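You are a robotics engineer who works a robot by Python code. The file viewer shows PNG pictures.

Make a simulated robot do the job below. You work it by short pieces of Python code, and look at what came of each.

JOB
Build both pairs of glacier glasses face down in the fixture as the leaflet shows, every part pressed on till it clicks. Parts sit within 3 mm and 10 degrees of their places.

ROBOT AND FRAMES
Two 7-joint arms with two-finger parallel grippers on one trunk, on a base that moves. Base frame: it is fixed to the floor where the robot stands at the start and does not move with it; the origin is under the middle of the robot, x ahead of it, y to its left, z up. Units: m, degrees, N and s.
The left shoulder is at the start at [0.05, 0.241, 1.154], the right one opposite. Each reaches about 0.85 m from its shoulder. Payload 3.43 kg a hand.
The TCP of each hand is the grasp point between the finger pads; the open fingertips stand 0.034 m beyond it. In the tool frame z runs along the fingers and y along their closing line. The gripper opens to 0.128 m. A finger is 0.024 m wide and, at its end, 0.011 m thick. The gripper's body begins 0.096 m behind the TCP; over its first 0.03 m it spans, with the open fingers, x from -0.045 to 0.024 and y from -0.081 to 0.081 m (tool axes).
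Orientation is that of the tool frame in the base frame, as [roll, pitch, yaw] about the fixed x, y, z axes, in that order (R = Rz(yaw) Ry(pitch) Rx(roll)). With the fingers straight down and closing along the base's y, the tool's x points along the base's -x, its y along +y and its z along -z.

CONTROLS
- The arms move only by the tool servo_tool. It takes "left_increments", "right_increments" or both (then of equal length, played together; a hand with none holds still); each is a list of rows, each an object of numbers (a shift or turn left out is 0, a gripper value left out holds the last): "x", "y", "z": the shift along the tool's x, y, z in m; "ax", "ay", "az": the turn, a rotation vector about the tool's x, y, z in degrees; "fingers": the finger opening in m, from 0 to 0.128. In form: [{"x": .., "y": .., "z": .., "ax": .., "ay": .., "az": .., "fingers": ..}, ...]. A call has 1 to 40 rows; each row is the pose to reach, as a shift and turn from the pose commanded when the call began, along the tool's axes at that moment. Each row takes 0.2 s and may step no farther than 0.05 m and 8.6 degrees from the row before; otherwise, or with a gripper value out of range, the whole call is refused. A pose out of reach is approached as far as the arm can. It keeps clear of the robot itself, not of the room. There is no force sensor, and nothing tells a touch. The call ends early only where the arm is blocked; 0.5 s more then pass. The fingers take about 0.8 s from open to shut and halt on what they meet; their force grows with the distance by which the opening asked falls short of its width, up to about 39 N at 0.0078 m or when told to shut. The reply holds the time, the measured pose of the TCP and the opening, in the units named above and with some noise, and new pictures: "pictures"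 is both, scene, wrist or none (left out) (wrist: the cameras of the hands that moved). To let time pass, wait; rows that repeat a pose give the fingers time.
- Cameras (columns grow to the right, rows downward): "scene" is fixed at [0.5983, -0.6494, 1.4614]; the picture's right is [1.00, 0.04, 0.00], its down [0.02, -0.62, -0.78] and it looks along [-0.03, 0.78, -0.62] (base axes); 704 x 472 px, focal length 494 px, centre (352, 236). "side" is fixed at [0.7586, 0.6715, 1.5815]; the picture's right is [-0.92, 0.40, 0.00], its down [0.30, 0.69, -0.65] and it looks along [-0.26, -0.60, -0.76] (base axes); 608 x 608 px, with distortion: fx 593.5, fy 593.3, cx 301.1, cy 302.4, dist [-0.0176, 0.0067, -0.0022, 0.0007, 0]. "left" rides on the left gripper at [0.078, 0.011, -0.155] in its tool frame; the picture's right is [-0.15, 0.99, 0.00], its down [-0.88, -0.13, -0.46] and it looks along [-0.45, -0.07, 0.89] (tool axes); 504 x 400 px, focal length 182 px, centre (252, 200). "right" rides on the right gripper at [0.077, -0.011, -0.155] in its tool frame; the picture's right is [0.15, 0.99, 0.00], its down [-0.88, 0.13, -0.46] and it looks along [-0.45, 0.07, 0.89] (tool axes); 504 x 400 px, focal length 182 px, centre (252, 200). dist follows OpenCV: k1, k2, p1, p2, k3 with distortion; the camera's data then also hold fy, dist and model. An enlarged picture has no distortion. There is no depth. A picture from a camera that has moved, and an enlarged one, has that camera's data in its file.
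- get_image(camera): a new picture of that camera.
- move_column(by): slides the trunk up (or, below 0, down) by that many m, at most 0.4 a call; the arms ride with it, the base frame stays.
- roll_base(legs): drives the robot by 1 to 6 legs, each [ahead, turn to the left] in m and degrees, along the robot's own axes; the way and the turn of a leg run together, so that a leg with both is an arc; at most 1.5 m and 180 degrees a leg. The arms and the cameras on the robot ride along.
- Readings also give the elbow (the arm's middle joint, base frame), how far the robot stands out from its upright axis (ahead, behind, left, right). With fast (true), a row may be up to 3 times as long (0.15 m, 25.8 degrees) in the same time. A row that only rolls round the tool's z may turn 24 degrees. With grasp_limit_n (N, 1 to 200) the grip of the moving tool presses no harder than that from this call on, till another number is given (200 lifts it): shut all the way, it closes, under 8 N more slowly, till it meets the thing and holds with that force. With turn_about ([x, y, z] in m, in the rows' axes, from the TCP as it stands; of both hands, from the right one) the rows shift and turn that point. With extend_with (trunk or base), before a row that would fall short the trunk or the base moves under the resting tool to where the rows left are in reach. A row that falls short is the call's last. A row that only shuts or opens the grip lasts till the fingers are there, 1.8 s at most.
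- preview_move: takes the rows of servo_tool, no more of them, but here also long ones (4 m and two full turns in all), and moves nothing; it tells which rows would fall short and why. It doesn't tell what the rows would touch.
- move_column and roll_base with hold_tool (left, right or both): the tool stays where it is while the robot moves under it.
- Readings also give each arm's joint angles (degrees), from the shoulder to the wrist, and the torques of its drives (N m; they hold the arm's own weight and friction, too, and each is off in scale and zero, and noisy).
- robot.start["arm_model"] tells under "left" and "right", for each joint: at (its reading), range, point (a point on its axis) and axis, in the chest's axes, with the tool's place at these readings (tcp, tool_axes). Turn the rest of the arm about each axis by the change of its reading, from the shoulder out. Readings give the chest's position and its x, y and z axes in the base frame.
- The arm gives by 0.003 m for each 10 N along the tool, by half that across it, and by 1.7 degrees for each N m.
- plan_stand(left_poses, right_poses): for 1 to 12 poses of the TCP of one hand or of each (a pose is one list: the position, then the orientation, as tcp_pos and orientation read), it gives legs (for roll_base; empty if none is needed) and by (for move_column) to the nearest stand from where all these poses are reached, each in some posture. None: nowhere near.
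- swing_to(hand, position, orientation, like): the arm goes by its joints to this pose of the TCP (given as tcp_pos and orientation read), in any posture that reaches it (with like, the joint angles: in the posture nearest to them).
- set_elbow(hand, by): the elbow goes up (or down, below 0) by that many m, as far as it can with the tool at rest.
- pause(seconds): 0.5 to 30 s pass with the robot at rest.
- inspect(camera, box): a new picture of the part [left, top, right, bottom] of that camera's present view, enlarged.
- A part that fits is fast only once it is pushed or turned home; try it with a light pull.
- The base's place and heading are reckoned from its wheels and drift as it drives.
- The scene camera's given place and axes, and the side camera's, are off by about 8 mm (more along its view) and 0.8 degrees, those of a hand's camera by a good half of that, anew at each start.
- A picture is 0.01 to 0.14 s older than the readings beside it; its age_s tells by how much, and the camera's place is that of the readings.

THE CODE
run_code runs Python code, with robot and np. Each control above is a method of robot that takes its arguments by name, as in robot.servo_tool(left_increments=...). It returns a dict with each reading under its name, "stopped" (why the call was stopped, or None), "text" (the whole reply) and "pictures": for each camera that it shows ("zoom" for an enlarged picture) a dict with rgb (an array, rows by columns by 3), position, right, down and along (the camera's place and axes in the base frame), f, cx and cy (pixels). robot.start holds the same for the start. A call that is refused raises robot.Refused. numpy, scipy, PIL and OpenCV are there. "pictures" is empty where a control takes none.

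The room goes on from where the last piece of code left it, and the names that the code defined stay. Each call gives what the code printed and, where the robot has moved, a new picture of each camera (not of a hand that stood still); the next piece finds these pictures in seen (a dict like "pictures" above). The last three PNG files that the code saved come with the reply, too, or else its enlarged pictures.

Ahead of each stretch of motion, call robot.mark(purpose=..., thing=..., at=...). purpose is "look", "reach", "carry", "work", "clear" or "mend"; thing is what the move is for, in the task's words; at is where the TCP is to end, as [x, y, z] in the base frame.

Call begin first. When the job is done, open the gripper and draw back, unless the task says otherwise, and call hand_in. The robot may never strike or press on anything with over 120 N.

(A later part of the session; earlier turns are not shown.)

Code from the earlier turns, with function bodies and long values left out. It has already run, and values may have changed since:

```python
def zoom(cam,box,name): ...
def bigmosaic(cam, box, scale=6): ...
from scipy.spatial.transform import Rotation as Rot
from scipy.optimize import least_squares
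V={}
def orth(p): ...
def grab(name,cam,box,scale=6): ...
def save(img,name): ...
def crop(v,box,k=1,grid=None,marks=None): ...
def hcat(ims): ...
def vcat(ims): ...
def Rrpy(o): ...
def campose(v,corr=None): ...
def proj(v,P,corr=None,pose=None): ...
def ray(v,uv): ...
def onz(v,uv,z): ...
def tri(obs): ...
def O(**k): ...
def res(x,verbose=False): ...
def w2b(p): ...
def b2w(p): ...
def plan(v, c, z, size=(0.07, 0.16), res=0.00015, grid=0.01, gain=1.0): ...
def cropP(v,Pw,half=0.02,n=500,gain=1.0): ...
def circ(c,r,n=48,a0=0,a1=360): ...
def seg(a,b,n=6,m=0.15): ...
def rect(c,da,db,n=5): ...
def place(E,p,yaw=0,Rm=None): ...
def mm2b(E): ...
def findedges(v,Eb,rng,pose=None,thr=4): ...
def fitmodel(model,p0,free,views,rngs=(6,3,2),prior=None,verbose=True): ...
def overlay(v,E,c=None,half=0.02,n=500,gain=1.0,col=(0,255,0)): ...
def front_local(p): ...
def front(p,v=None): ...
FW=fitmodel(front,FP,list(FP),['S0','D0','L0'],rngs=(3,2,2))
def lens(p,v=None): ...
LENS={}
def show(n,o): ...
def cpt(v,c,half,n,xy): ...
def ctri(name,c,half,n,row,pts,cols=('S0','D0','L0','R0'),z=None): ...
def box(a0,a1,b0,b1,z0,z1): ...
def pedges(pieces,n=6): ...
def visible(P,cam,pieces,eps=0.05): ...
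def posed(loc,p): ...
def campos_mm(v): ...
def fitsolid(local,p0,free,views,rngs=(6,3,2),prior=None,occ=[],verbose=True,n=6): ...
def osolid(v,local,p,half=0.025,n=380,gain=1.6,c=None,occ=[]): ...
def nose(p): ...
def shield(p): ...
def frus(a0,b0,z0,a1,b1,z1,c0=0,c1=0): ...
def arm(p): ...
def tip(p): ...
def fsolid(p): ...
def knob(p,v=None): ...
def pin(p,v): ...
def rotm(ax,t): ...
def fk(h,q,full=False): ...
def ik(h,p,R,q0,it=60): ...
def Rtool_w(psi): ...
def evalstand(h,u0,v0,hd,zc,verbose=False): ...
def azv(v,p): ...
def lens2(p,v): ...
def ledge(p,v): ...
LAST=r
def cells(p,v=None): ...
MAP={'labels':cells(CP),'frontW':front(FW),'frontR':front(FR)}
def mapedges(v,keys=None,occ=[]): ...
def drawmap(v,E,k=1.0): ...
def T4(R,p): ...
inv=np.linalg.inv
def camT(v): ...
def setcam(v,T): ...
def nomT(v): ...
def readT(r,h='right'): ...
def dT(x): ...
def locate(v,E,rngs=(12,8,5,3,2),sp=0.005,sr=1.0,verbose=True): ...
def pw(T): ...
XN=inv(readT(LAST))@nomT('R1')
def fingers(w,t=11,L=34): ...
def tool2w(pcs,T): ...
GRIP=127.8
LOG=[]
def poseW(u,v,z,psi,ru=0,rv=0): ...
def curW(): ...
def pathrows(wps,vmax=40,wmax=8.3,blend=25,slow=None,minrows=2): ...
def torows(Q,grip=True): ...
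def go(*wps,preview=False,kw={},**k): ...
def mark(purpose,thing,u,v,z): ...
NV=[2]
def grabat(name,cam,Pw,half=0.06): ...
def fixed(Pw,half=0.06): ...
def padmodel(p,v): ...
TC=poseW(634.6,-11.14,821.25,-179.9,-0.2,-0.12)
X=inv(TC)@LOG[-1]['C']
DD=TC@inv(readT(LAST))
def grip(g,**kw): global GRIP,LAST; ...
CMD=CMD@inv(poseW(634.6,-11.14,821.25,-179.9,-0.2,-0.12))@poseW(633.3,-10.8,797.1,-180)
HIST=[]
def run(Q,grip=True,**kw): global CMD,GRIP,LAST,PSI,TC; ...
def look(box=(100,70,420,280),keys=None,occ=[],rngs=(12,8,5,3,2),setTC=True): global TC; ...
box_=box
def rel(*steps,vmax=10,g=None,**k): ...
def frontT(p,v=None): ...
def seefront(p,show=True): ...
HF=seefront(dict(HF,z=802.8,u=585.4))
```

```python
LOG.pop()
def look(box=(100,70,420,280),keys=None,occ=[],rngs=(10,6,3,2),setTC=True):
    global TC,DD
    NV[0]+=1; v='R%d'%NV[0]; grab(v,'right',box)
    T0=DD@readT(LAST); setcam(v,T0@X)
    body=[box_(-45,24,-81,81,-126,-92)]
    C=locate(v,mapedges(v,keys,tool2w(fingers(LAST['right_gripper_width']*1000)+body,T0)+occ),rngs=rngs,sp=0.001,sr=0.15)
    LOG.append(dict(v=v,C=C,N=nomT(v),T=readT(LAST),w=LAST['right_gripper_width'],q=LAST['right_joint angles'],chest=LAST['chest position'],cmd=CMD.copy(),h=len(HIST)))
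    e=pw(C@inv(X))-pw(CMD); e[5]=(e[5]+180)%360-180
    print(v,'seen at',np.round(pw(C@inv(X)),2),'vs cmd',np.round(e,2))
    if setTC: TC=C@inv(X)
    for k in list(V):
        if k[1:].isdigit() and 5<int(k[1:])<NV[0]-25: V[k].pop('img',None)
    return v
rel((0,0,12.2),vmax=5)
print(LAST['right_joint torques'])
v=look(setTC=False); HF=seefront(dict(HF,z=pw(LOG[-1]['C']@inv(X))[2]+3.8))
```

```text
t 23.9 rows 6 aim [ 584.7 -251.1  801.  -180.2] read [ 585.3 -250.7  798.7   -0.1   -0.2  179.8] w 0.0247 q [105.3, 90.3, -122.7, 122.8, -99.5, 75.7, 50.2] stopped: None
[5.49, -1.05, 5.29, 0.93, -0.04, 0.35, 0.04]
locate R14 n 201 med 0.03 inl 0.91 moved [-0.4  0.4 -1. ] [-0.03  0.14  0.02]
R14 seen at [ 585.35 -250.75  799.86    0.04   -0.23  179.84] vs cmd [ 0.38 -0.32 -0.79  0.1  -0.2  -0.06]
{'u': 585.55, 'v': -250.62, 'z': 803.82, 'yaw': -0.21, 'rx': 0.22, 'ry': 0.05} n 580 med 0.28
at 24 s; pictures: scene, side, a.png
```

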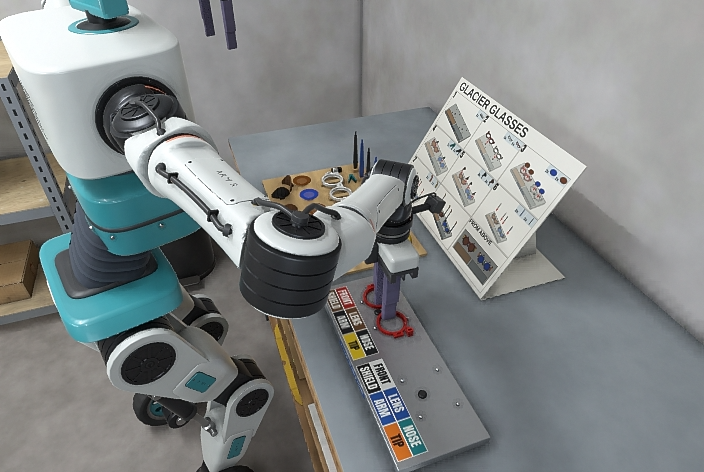

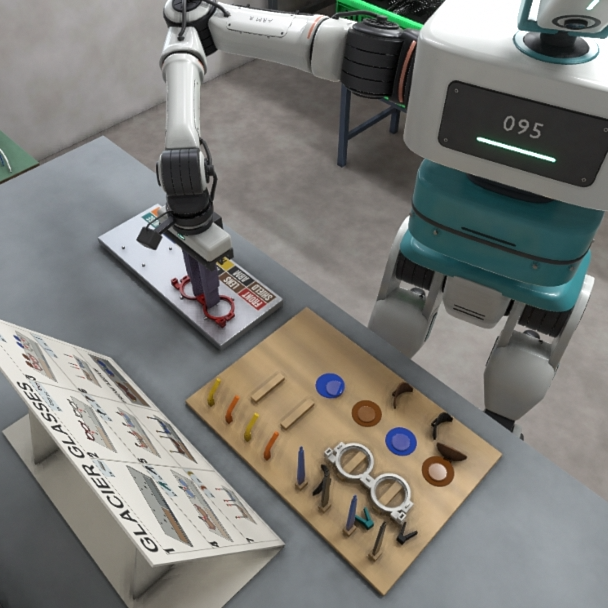

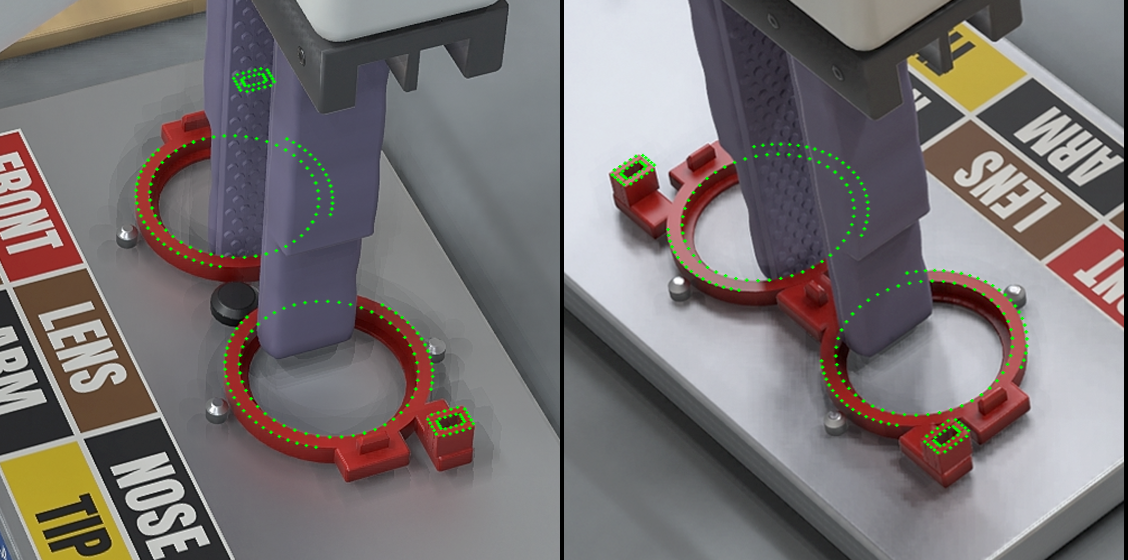

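```python
TC=LOG[-1]['C']@inv(X)
mark('carry','red front',585.3,-250.6,798.5)
rel((-0.1,0,-1.8),vmax=4)
mark('clear','red front',585.3,-250.6,840)
grip(40)
mark('reach','white front',633.26,169.2,797.5)
go(dict(z=850),dict(u=633.26,v=169.2,z=850,psi=-180),dict(z=798.0),blend=35)
v=look(box=(80,60,430,280))
vs=fixed((585,-250,803),0.085)
FRs=fitmodel(frontT,dict(HF,z=802.8,rx=0,ry=0),['u','v','z','yaw','rx','ry'],vs,rngs=(5,3,2))
save(hcat([overlay(v,front(FW),(633,169,800),0.075,560,1.2),overlay(vs[1],frontT(FRs),None,0.075,560,1.2)]),'a.png')
```

```text
t 24.6 rows 3 aim [ 585.3 -250.8  798.1 -180.2] read [ 586.5 -250.1  799.5   -0.1   -0.2  179.8] w 0.0247 q [105.2, 90.0, -122.8, 122.7, -99.6, 75.4, 50.5] stopped: None
grip 40 t 25.4 read [ 586.5 -250.1  799.6   -0.1   -0.2  179.8] w 0.0393 None
t 29.0 rows 16 aim [ 633.3  169.2  798.  -180. ] read [632.4 171.1 798.8  -0.2  -0.1 179.8] w 0.0393 q [91.3, 9.9, -107.8, 79.5, -85.4, 72.9, 85.2] stopped: None
locate R16 n 783 med 0.39 inl 0.86 moved [-0.1  1.5 -0. ] [0.3  0.11 0.01]
R16 seen at [632.13 170.75 799.05  -0.14   0.19 179.84] vs cmd [-0.3   1.18 -0.64 -0.04 -0.01 -0.22]
{'u': 586.09, 'v': -249.77, 'z': 802.84, 'yaw': -0.23, 'rx': -0.04, 'ry': -0.09} n 498 med 0.48
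at 29 s; pictures: scene, right, side, a.png
```

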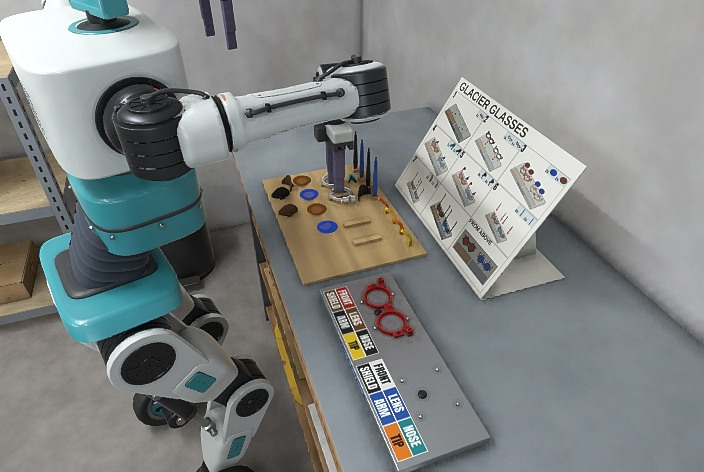

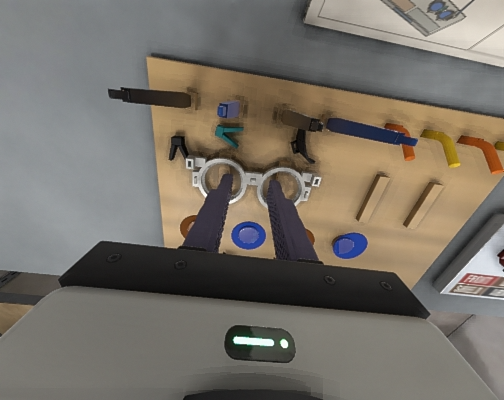

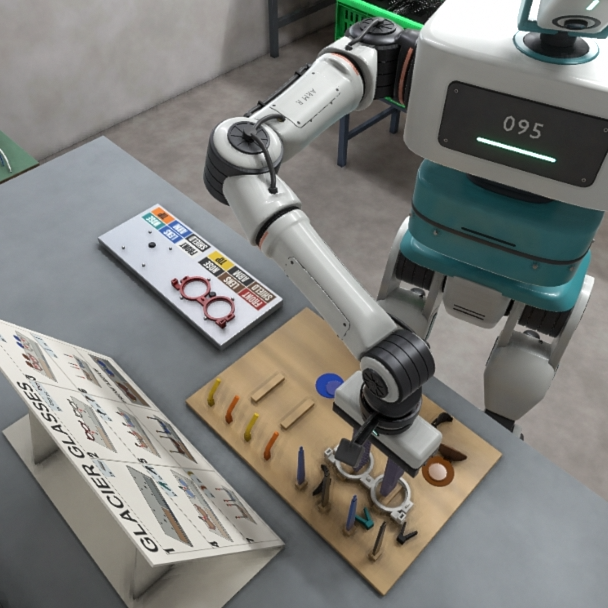

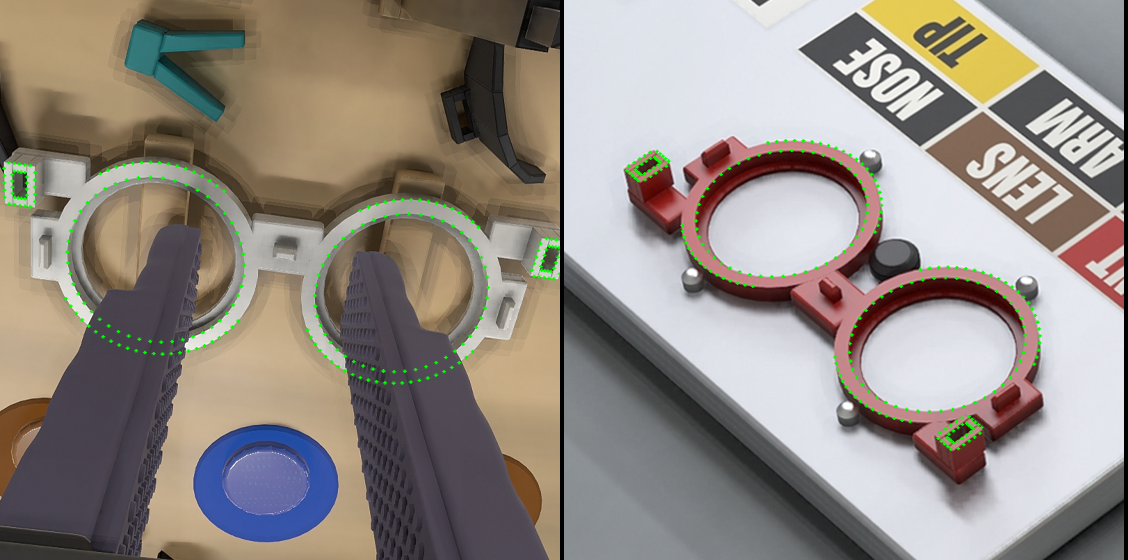

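```python
def wrap(e): e=np.array(e); e[5]=(e[5]+180)%360-180; return e
for L_ in LOG:
    a=pw(L_['C']@inv(X)); print(L_['v'],'camN',np.round(wrap(pw(L_['N']@inv(XN))-a),2),'read',np.round(wrap(pw(L_['T'])-a),2),L_['chest'])
for h in HIST: print(h['r']['t'],h['r']['chest position'],h['r']['robot x, y, heading'],h['r']['chest axes'][0],h['r']['right_elbow'])
save(np.zeros((8,8,3),np.uint8),'a.png')
```

```text
R3 camN [-1.22 -4.26  1.25  0.05 -0.06 -0.18] read [-2.15 -4.08  0.65  0.1   0.02 -0.3 ] [0.1348, 0.1049, 1.1528]
R5 camN [-1.21 -2.86  0.45  0.02 -0.03 -0.2 ] read [-2.2  -4.43  0.63  0.09  0.05 -0.27] [0.1348, 0.1049, 1.1528]
R6 camN [-3.8  -3.82  0.34  0.03 -0.03 -0.19] read [-2.95 -3.48  0.81  0.03  0.1  -0.46] [0.1345, 0.1054, 1.1556]
R8 camN [-3.3  -3.94  0.26  0.04 -0.05 -0.18] read [-2.82 -4.    1.28 -0.06 -0.13 -0.33] [0.1352, 0.1055, 1.1552]
R10 camN [-2.85 -4.26  0.88  0.02 -0.04 -0.28] read [-2.29 -4.19  1.19 -0.07 -0.02 -0.35] [0.1347, 0.105, 1.1556]
R14 camN [-2.96 -3.82  1.05  0.02  0.07 -0.24] read [-3.46 -3.77 -0.06 -0.04  0.03 -0.34] [0.1353, 0.1038, 1.1553]
R16 camN [-1.79 -3.83  1.69  0.16 -0.16 -0.22] read [-0.88 -3.76  0.05  0.04 -0.29 -0.34] [0.1353, 0.1039, 1.155]
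18.4 [0.1345, 0.1054, 1.1556] [0.1326, 0.1001, 37.7] [0.7925, 0.6098, 0.0] [0.5237, -0.2937, 1.1499]
19.9 [0.1352, 0.1055, 1.1552] [0.1326, 0.1001, 37.7] [0.7926, 0.6098, 0.0006] [0.5283, -0.2921, 1.1515]
21.1 [0.1347, 0.105, 1.1556] [0.1326, 0.1001, 37.7] [0.7925, 0.6099, 0.0001] [0.5217, -0.2925, 1.1472]
22.6 [0.1337, 0.1058, 1.1551] [0.1326, 0.1, 37.7] [0.7927, 0.6096, 0.0018] [0.525, -0.2914, 1.1505]
23.9 [0.1353, 0.1038, 1.1553] [0.1326, 0.1001, 37.7] [0.7924, 0.6099, 0.0] [0.5254, -0.2917, 1.1464]
24.6 [0.1354, 0.1038, 1.1555] [0.1326, 0.1001, 37.7] [0.7925, 0.6099, -0.0001] [0.5265, -0.2903, 1.151]
29.0 [0.1353, 0.1039, 1.155] [0.1326, 0.1001, 37.7] [0.7925, 0.6099, 0.0] [0.5861, 0.106, 1.1558]
at 29 s; pictures: a.png
```

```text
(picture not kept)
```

```python
def fitDD():
    global DD
    def mk(x): return T4(Rot.from_euler('z',x[3]).as_matrix(),x[:3])
    A=[(L_['C']@inv(X),L_['T']) for L_ in LOG[-30:]]
    f=lambda x: np.concatenate([np.r_[(mk(x)@T-Ct)[:3,3],0.2*Rot.from_matrix((mk(x)@T)[:3,:3]@Ct[:3,:3].T).as_rotvec()[2]] for Ct,T in A])
    DD=mk(least_squares(f,np.zeros(4),loss='soft_l1',f_scale=0.001).x)
fitDD()
MAP['seatR']=frontT(FRs)
rel((0.8,-1.0,-2.0),vmax=4)
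grip(16)
del MAP['frontW']
mark('carry','white front',585.3,-430.6,799)
go(dict(z=855),dict(u=585.3,v=-430.6,z=855,psi=-180),dict(z=811),blend=35)
v=look()
c=pw(TC); HF=seefront(dict(FW,u=c[0],v=c[1],z=c[2]+3.8,yaw=0))
```

```text
t 30.0 rows 3 aim [ 632.9  169.8  797.1 -180.2] read [634.  169.4 796.4  -0.1  -0.1 179.8] w 0.0393 q [91.1, 10.3, -107.9, 79.6, -85.6, 72.7, 85.0] stopped: None
grip 16 t 30.8 read [633.9 169.6 796.6  -0.1   0.  179.8] w 0.0247 None
t 35.3 rows 20 aim [ 585.3 -430.6  811.  -180. ] read [ 587.9 -431.8  811.3    0.2    0.  -179.8] w 0.0247 q [107.1, 108.7, -114.9, 103.2, -97.4, 82.8, 12.2] stopped: None
locate R18 n 249 med 0.22 inl 0.97 moved [-0.3  0.  -0.3] [-0.09  0.03 -0.2 ]
R18 seen at [ 587.65 -431.64  811.77    0.15   -0.1  -179.6 ] vs cmd [-0.23  0.31 -0.28  0.11 -0.11  0.19]
{'u': 587.83, 'v': -431.5, 'z': 815.44, 'yaw': 0.33, 'rx': -0.18, 'ry': 0.23} n 575 med 0.27
at 35 s; pictures: scene, right, side, a.png
```

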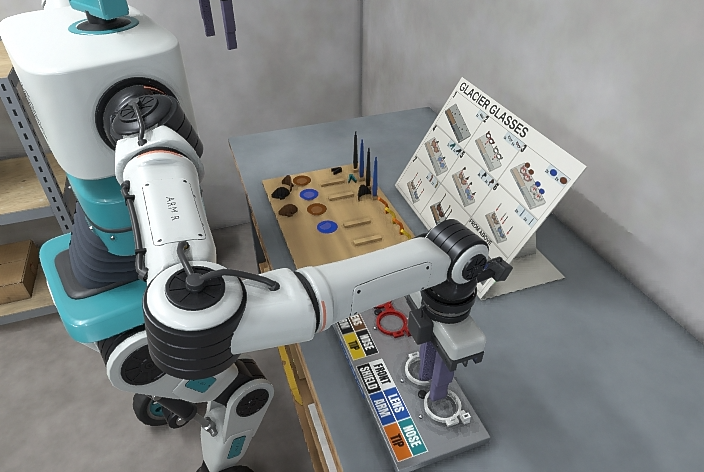

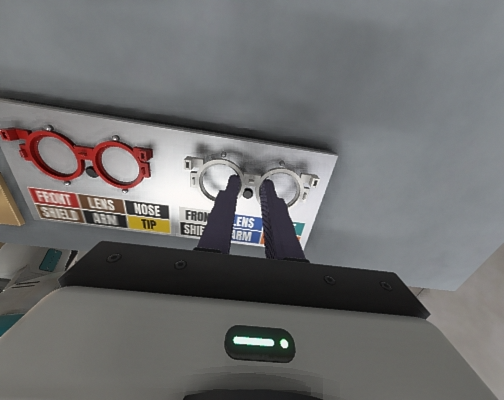

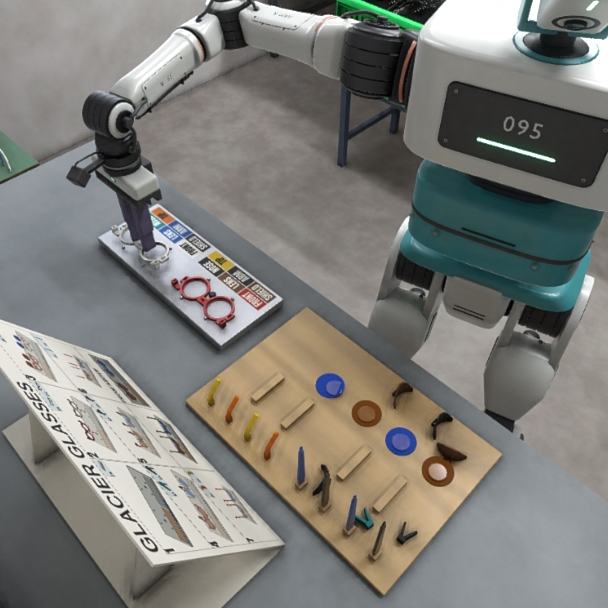

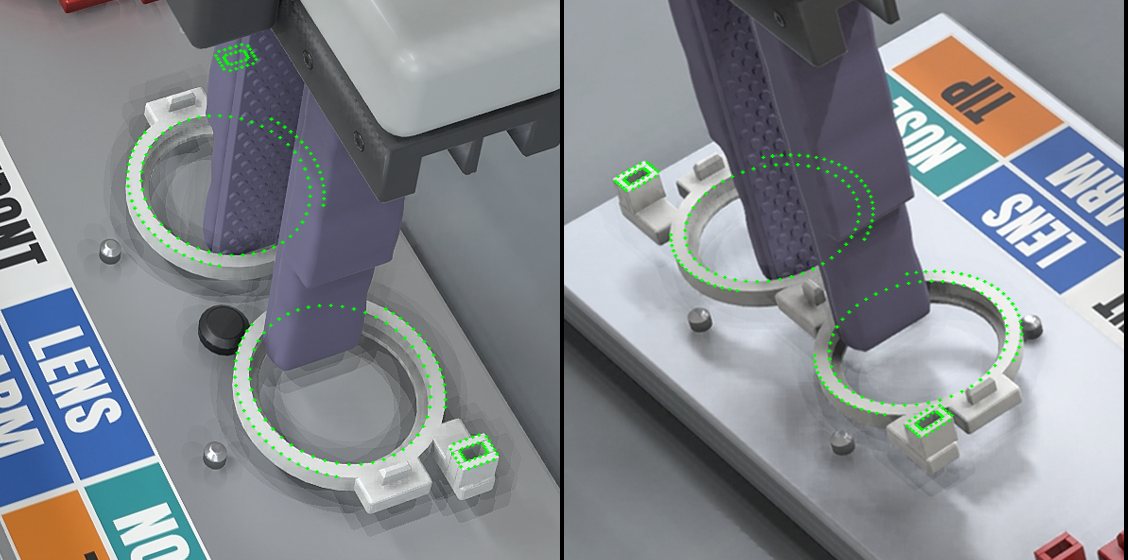

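```python
mark('work','white front',585.3,-430.6,799)
rel((-2.6,0.8,-4,-0.25),(-2.6,0.8,-17,-0.25),vmax=6,blend=2)
v=look(setTC=False); HF=seefront(dict(HF,u=585.3,v=-430.6,z=802.8,yaw=0))
```

```text
t 36.6 rows 6 aim [ 585.1 -430.8  794.8 -179.8] read [ 587.2 -431.6  799.6    0.     0.2  179.8] w 0.0244 q [106.1, 108.5, -116.7, 102.9, -97.5, 80.0, 12.8] stopped: None
locate R20 n 215 med 0.24 inl 0.95 moved [-1.2  0.3  0.9] [-0.16  0.06 -0.04]
R20 seen at [ 585.8  -430.88  799.16    0.06    0.05  179.88] vs cmd [ 0.49  0.23  4.12  0.02  0.04 -0.09]
{'u': 585.99, 'v': -430.77, 'z': 802.81, 'yaw': -0.19, 'rx': 0.04, 'ry': -0.01} n 589 med 0.26
at 37 s; pictures: scene, right, side, a.png
```

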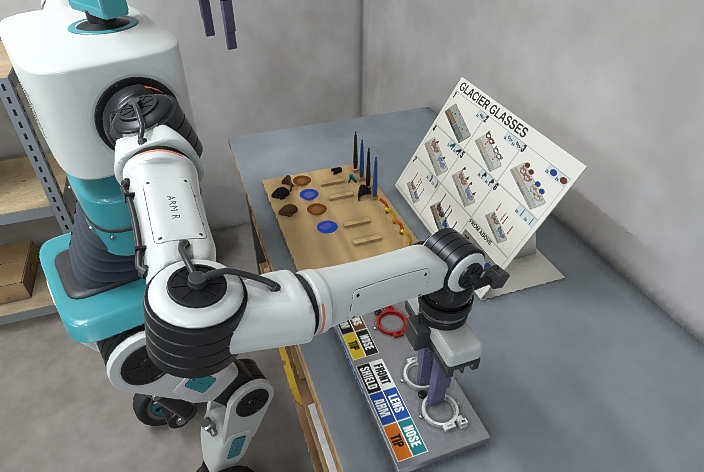

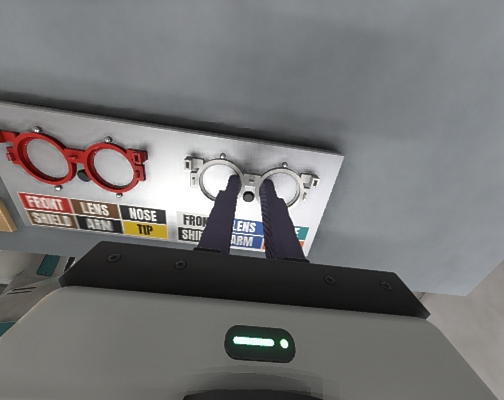

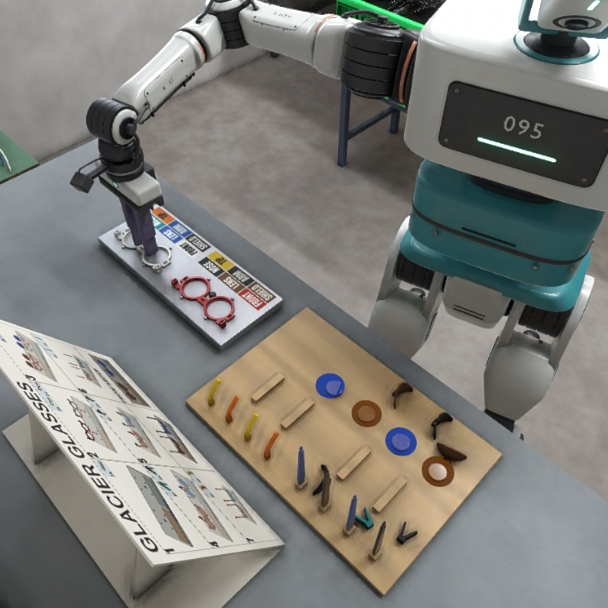

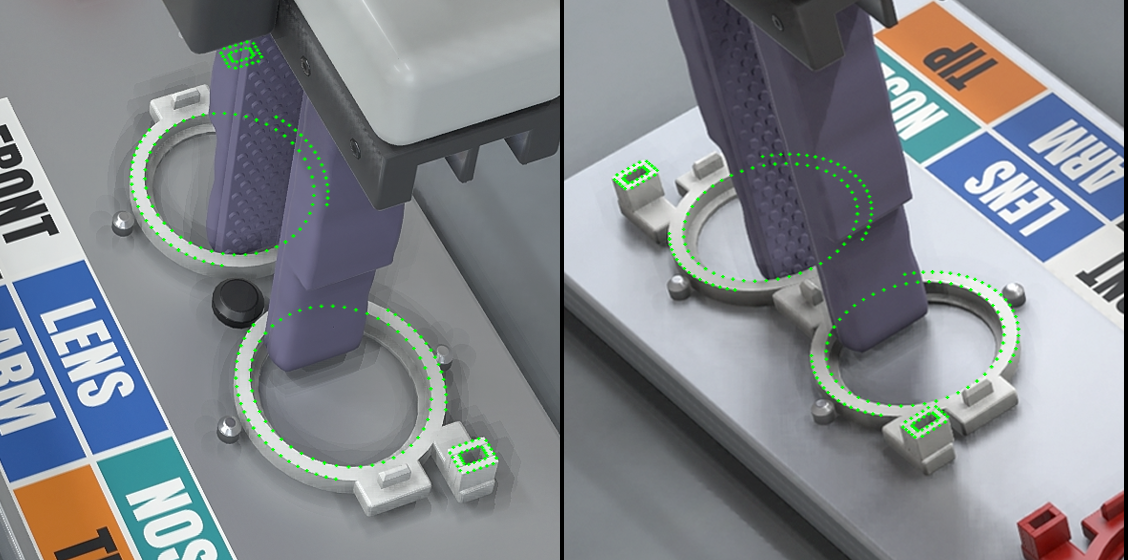

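```python
for n in('LB2','LN1','LN2'):
    fitmodel(lens,dict(LENS[n],z=794.8,r=13.3),['u','v','z','r'],['S0','D0','L0'],rngs=(3,2))
L_=LENS['LB2']
ims=[cropP('R16',(0.561+0.020,0.163,0.796),0.01,380,1.3)[0],cropP('R16',(0.5638,0.0242+0.02,0.796),0.012,380,1.3)[0],cropP('R3',(0.5612,0.163-0.02,0.796),0.01,380,1.3)[0],cropP('S0',(0.5638-0.008,0.0242-0.02,0.796),0.012,380,1.3)[0]]
save(hcat(ims),'a.png')
```

```text
{'u': 560.91, 'v': 162.94, 'z': 794.95, 'r': 13.02} n 197 med 0.4
{'u': 560.95, 'v': 97.03, 'z': 794.95, 'r': 13.04} n 207 med 0.43
{'u': 560.88, 'v': 228.91, 'z': 794.91, 'r': 12.9} n 198 med 0.3
at 37 s; pictures: a.png
```

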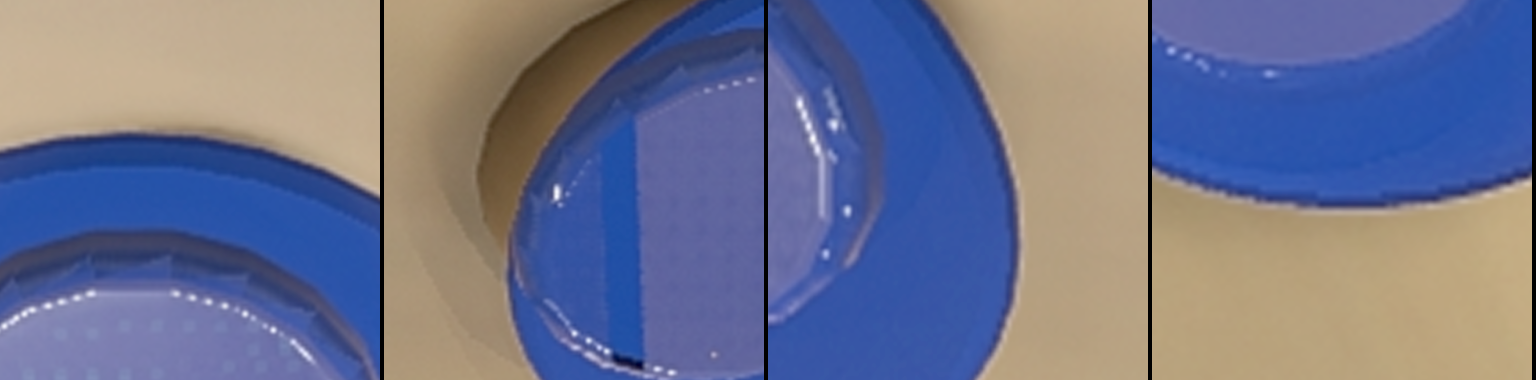

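```python
_cur=curW
def seq(*items,preview=False,**kw):
    global curW
    Q=[]; start=_cur()
    try:
        for it in items:
            s_=Q[-1] if Q else start
            if isinstance(it,(int,float)): q=s_.copy(); q[6]=it; Q.append(q)
            else:
                curW=lambda s_=s_: s_.copy()
                wps=[]; base=s_
                for w in it[0]:
                    if isinstance(w,tuple): w=dict(u=s_[0]+w[0],v=s_[1]+w[1],z=s_[2]+w[2],psi=s_[3]+(w[3] if len(w)>3 else 0),ru=s_[4],rv=s_[5])
                    wps.append(w)
                Q+=list(pathrows(wps,**(it[1] if len(it)>1 else {})))
    finally: curW=_cur
    Q=np.array(Q)
    if preview: print(len(Q),robot.preview_move(right_increments=torows(Q))['text']); return Q
    return run(Q,bool(np.any(np.abs(Q[:,6]-GRIP)>1e-6)),**kw)
BIAS=np.array([0.2,0.1,-0.4])
def usecmd():
    global TC
    TC=CMD.copy(); TC[:3,3]+=w2b(BIAS/1000)
def seen_tip(): return pw(LOG[-1]['C']@inv(X))
usecmd()
mark('clear','white front',585.3,-430.6,830)
seq(([(0,0,4)],dict(vmax=5)),40)
L_=LENS['LB1']; mark('reach','blue lens',L_['u'],L_['v'],795)
go(dict(z=850),dict(u=L_['u'],v=L_['v'],z=850,psi=-150,g=54),dict(z=803),blend=35)
v=look(box=(80,60,430,280))
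vs=fixed((585,-430,803),0.085)
FWs=fitmodel(frontT,dict(HF,z=802.8,rx=0,ry=0),['u','v','z','yaw','rx','ry'],vs,rngs=(5,3,2)); MAP['seatW']=frontT(FWs)
save(hcat([overlay(v,MAP['LB1'],None,0.05,480,1.2),overlay(vs[1],frontT(FWs),None,0.075,480,1.2)]),'a.png')
```

```text
t 38.1 rows 5 aim [ 585.5 -431.   798.6 -180. ] read [ 584.5 -431.2  799.2    0.     0.1  179.8] w 0.0394 q [106.0, 108.6, -116.5, 103.2, -97.6, 80.1, 13.0] stopped: None
t 42.1 rows 17 aim [ 563.8   24.2  803.  -150. ] read [ 564.4   25.3  804.5   -0.1    0.1 -150. ] w 0.0536 q [96.7, 36.9, -112.6, 117.7, -94.1, 71.1, 66.8] stopped: None
locate R22 n 525 med 0.48 inl 0.81 moved [0.5 0.9 0.9] [0.   0.11 0.01]
R22 seen at [ 564.02   23.89  804.09    0.01    0.12 -149.95] vs cmd [ 0.43 -0.24  0.69  0.01  0.12  0.05]
{'u': 585.25, 'v': -430.47, 'z': 802.81, 'yaw': -0.2, 'rx': 0.03, 'ry': -0.03} n 499 med 0.27
at 42 s; pictures: scene, right, side, a.png
```

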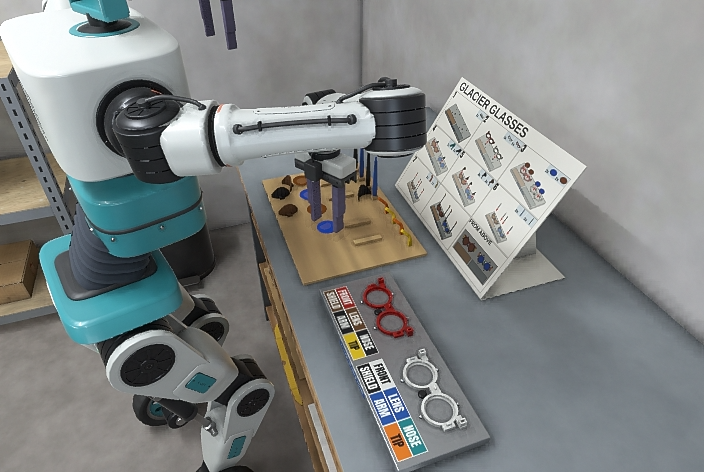

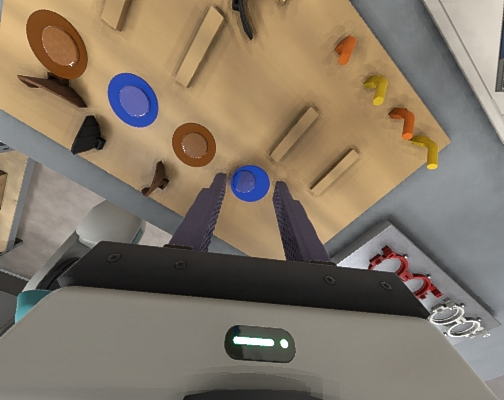

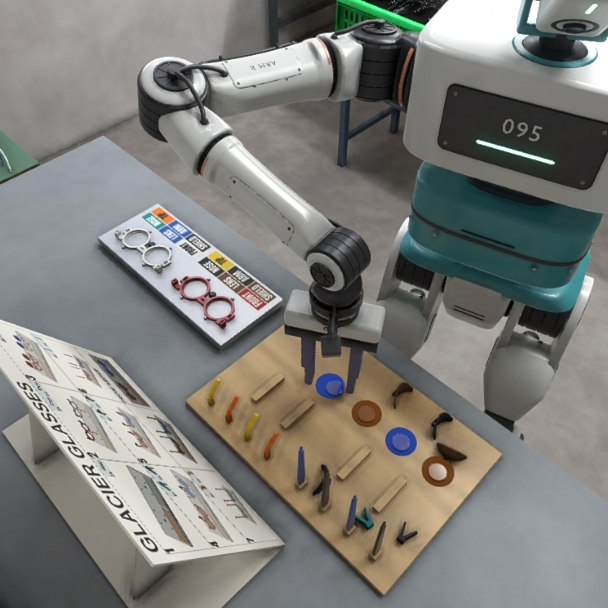

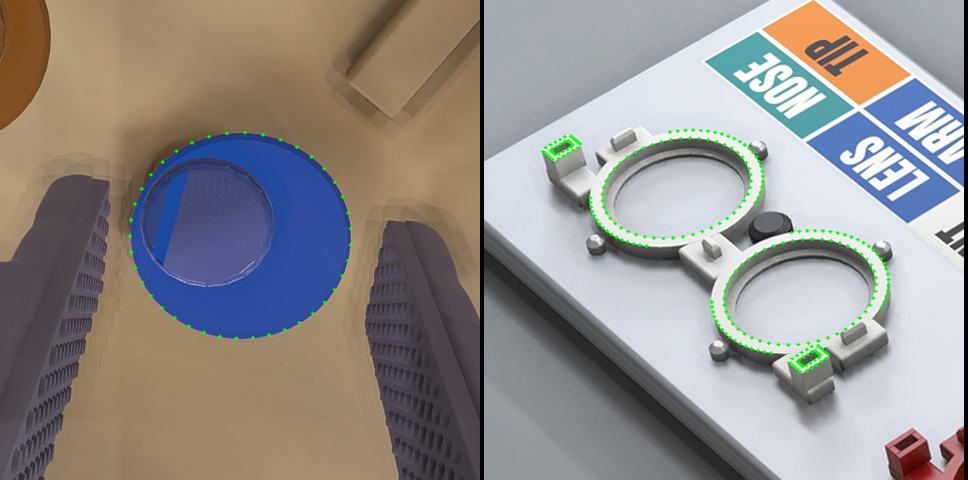

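```python
rel((-0.1,0.2,-9.5),vmax=6)
v=look(box=(80,60,430,280))
vs=fixed((564,24,810),0.05)
F=tool2w(fingers(LAST['right_gripper_width']*1000+1.6),TC)
e=pedges([F[0],F[2]],8)
save(hcat([overlay(vv,e[visible(e[:,:3],campos_mm(vv),F)],(564,24,800),0.042,480,1.3) for vv in vs]),'a.png')
```

```text
t 43.4 rows 5 aim [ 563.9   24.1  794.6 -149.9] read [ 565.1   24.6  794.7   -0.1    0.2 -150. ] w 0.0536 q [95.5, 36.6, -113.2, 117.1, -95.4, 70.3, 67.0] stopped: None
locate R24 n 462 med 0.50 inl 0.81 moved [-0.4  0.3  0.7] [-0.03  0.12 -0.01]
R24 seen at [ 564.52   24.14  794.32    0.01    0.18 -149.92] vs cmd [ 1.05 -0.18  0.42  0.01  0.18  0.08]
at 43 s; pictures: scene, right, side, a.png
```

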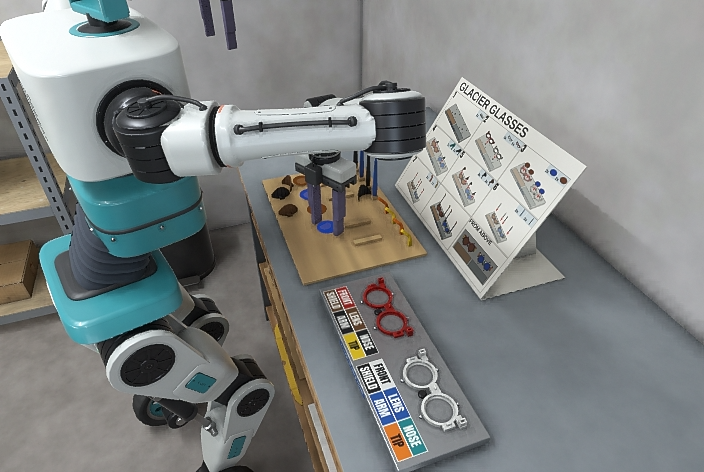

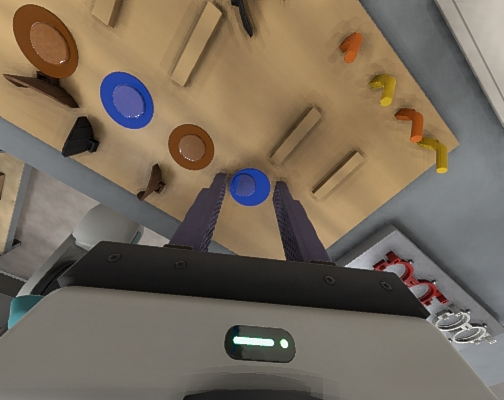

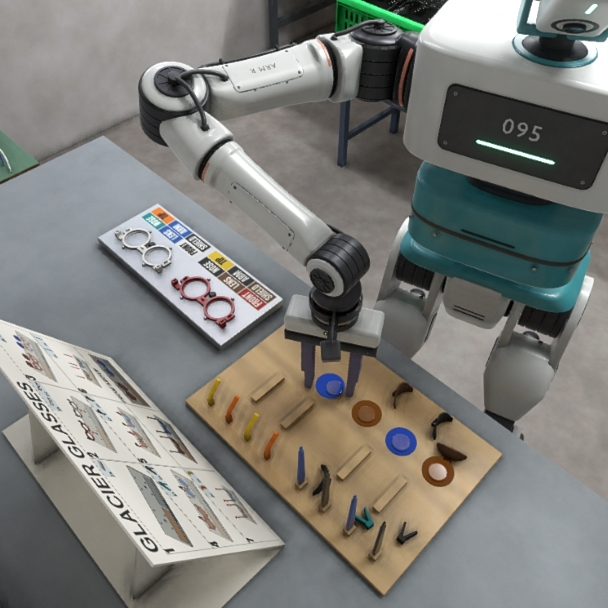

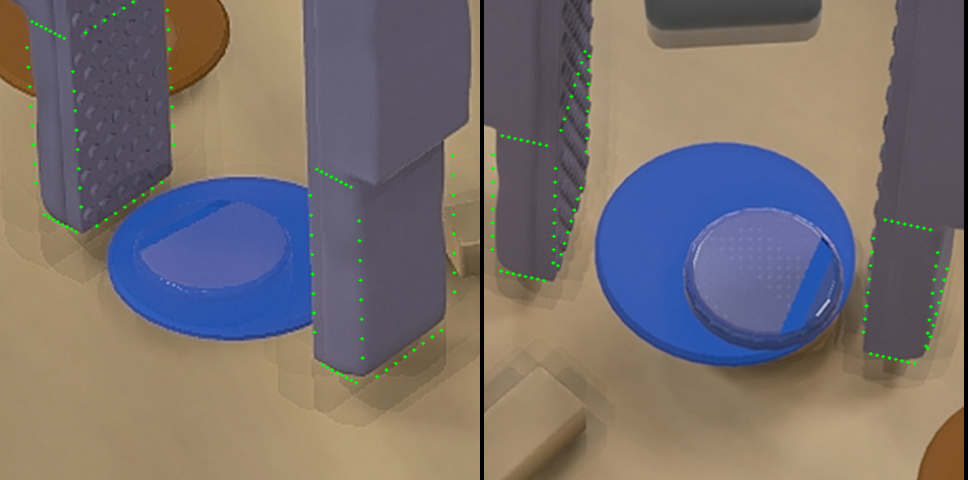

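```python
def feat(F,a,b):
    t=np.radians(F['yaw']); return np.array([F['u']+a*np.cos(t)-b*np.sin(t),F['v']+a*np.sin(t)+b*np.cos(t)])
grip(36,grasp_limit_n=14)
del MAP['LB1']
tg=feat(FWs,0,-33); mark('carry','blue lens',*tg,803)
usecmd()
go(dict(z=845),dict(u=tg[0],v=tg[1],z=845,psi=-100),dict(z=809),blend=35)
v=look()
def lensfit(c,z,vs,rngs=(8,5,3,2),tilt=False):
    def m(p,v):
        Rm=Rot.from_euler('xyz',[p['rx'],p['ry'],0],degrees=True).as_matrix()
        return place(circ((0,0,0),p['r'],72),(p['u'],p['v'],p['z']),Rm=Rm)
    p=fitmodel(m,dict(u=c[0],v=c[1],z=z,r=22.95,rx=0,ry=0),['u','v','z','rx','ry'],vs,rngs=rngs,prior=dict(rx=2,ry=2))
    return p,m(p,None)
c=seen_tip(); vs=fixed((*tg,808),0.045)+[v]
p,E=lensfit(c,c[2]+1.7,vs); print('target',tg)
save(hcat([overlay(vv,E,(*tg,806),0.04,480,1.2) for vv in vs]),'a.png')
```

```text
grip 36 t 44.9 read [ 565.1   24.5  794.6   -0.1    0.2 -150. ] w 0.0442 None
t 48.6 rows 17 aim [ 585.1 -463.5  809.  -100. ] read [ 585.7 -464.   808.2   -0.3    0.   -99.9] w 0.0442 q [107.7, 109.4, -114.8, 97.6, -96.8, 83.1, -73.9] stopped: None
locate R26 n 320 med 0.24 inl 0.95 moved [ 1.   0.3 -0.6] [ 0.08 -0.16 -0.12]
R26 seen at [ 586.05 -463.65  808.81   -0.51    0.05  -99.85] vs cmd [ 1.11 -0.08 -0.59 -0.51  0.05  0.15]
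{'u': 585.78, 'v': -464.44, 'z': 810.45, 'rx': -0.9, 'ry': 0.02} n 192 med 0.28
target [ 585.1379 -463.4697]
at 49 s; pictures: scene, right, side, a.png
```

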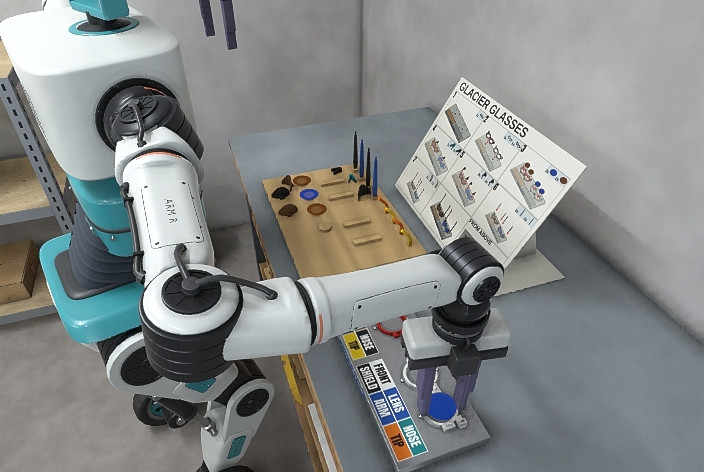

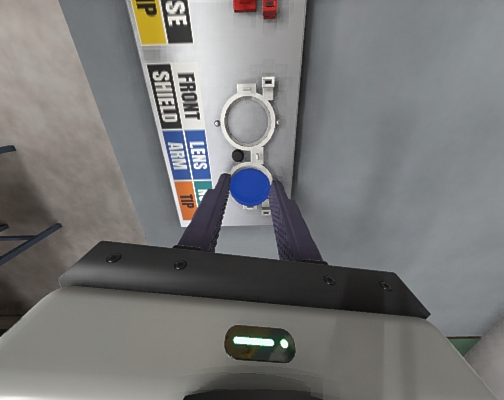

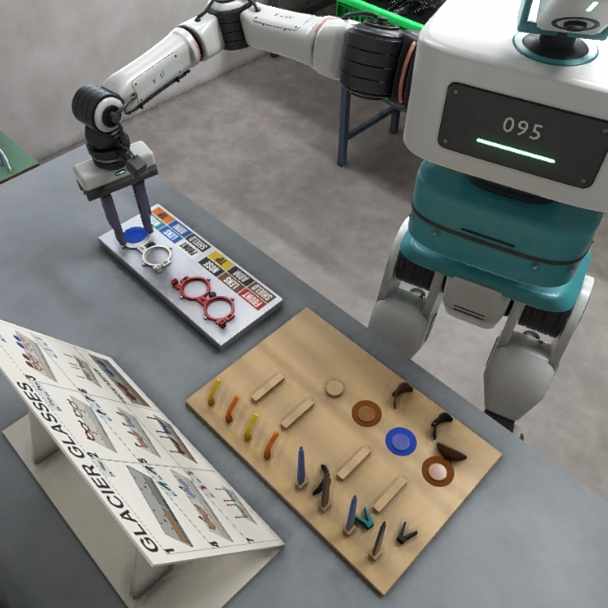

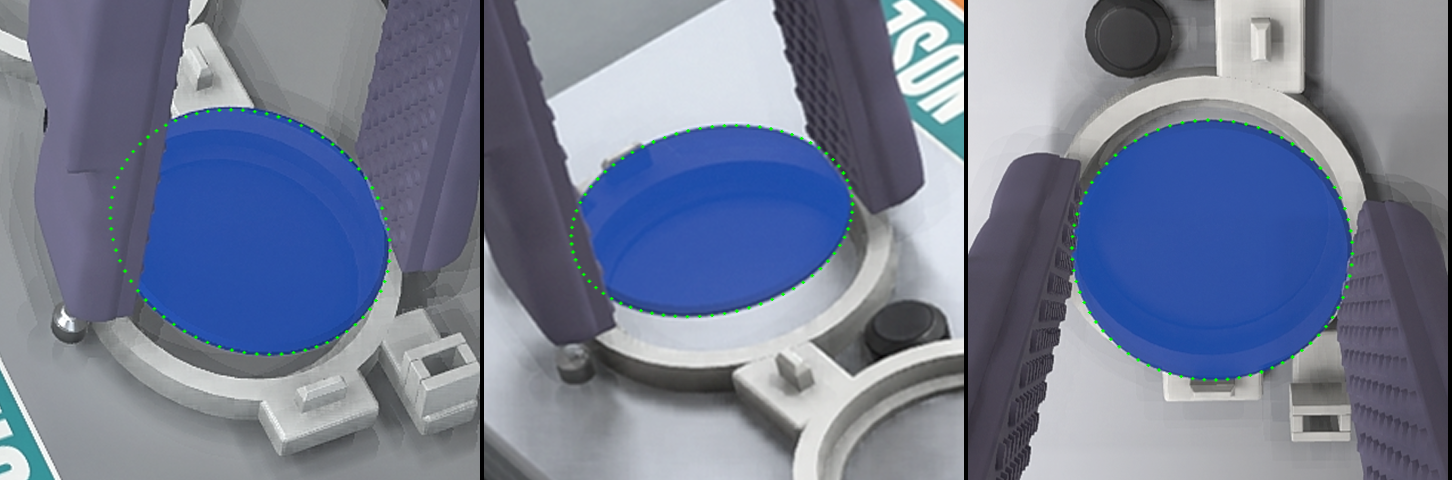

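```python
rel((-0.65,0.95,-3),(-0.65,0.95,-5.7),vmax=4,blend=1)
v=look()
c=seen_tip(); vs=fixed((*tg,805),0.045)+[v]
p,E=lensfit(c+[-.3,-.8,0,0,0,0],c[2]+1.64,vs,rngs=(3,2)); print('off',p['u']-tg[0],p['v']-tg[1])
save(hcat([overlay(vv,E,(*tg,804),0.04,400,1.2) for vv in vs]),'a.png')
```

```text
t 49.9 rows 5 aim [ 585.4 -462.7  803.1  -99.9] read [ 585.8 -460.8  802.8   -0.2    0.   -99.9] w 0.0442 q [107.3, 109.4, -115.5, 97.8, -96.9, 82.0, -73.5] stopped: None
locate R28 n 314 med 0.24 inl 0.94 moved [ 0.4  2.  -0.6] [ 0.09 -0.18 -0.1 ]
R28 seen at [ 585.52 -462.04  804.15   -0.41    0.06  -99.89] vs cmd [ 1.18  0.6   0.46 -0.41  0.06  0.11]
{'u': 585.29, 'v': -462.75, 'z': 805.93, 'rx': -0.7, 'ry': 0.07} n 191 med 0.37
off 0.15172773735821465 0.7159402285229248
at 50 s; pictures: scene, right, side, a.png
```

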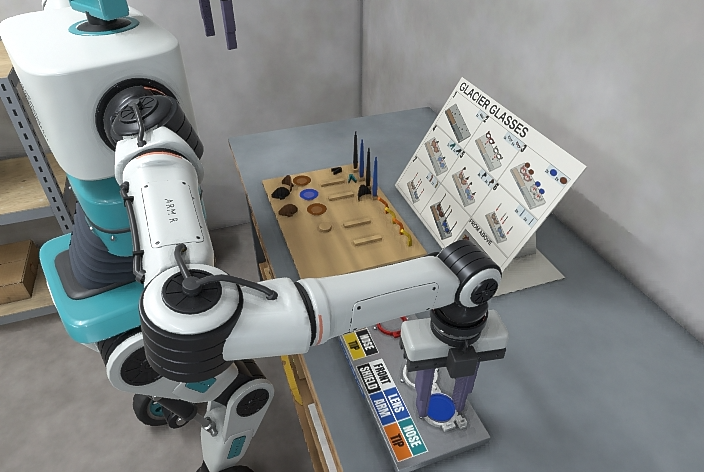

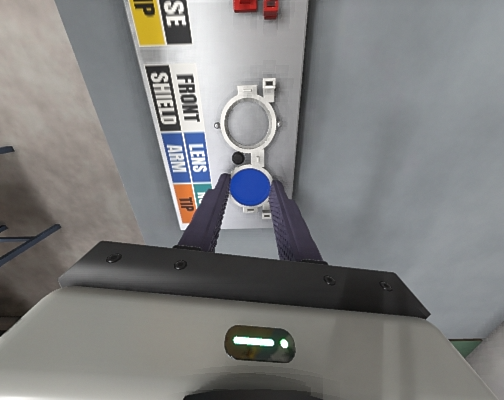

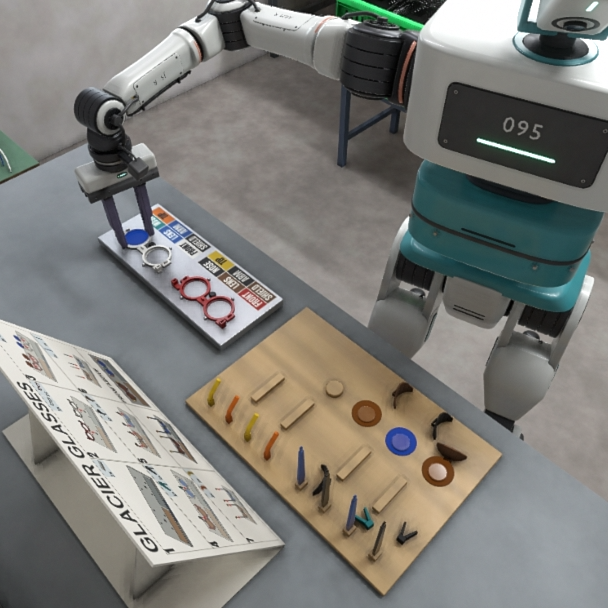

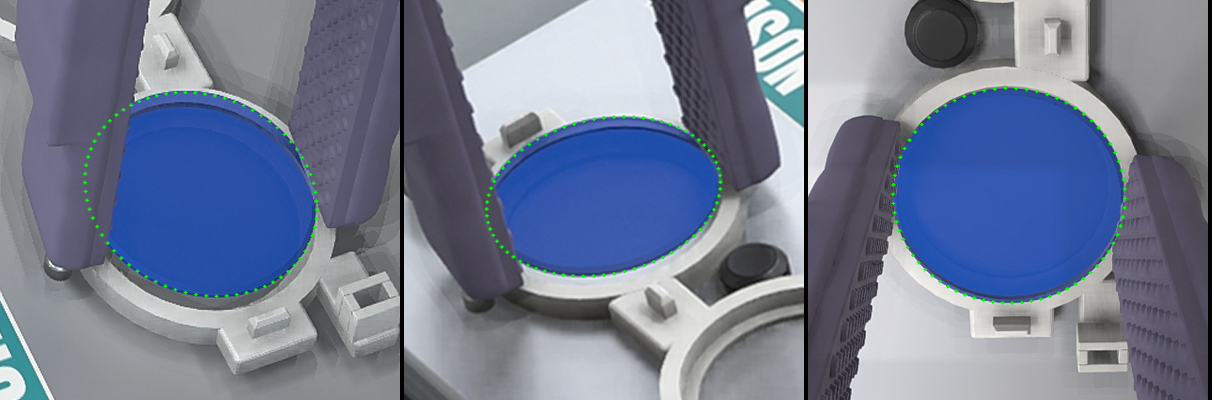

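```python
seq(([(-0.05,-0.5,-1.3)],dict(vmax=3)),52)
mark('work','blue lens',*tg,800)
seq(([(0,0,6)],dict(vmax=5)),8)
v=look()
vs=fixed((*tg,803),0.045)+[v]
p,E=lensfit(tg,799.8,vs,rngs=(3,2))
save(hcat([cropP(vv,np.r_[tg,802]/1000,0.036,480,1.2)[0] for vv in vs]),'a.png')
```

```text
t 50.9 rows 4 aim [ 585.5 -462.5  802.9  -99.9] read [ 583.5 -463.   803.2    0.1   -0.1  -99.9] w 0.0522 q [107.2, 109.7, -115.5, 98.1, -97.0, 81.8, -73.6] stopped: None
t 54.9 rows 5 aim [ 585.5 -462.5  808.9  -99.9] read [ 584.5 -461.5  808.7   -0.2    0.1  -99.9] w 0.0102 q [107.1, 109.7, -114.3, 98.1, -96.8, 82.9, -73.7] stopped: None
locate R30 n 307 med 0.24 inl 0.91 moved [0.8 0.6 0.1] [-0.17 -0.1  -0.12]
R30 seen at [ 584.89 -462.61  809.2    -0.32   -0.09  -99.83] vs cmd [ 0.63  0.51  0.81 -0.32 -0.09  0.17]
{'u': 585.27, 'v': -463.78, 'z': 800.2, 'rx': -3.44, 'ry': -0.02} n 135 med 0.54
at 55 s; pictures: scene, right, side, a.png
```

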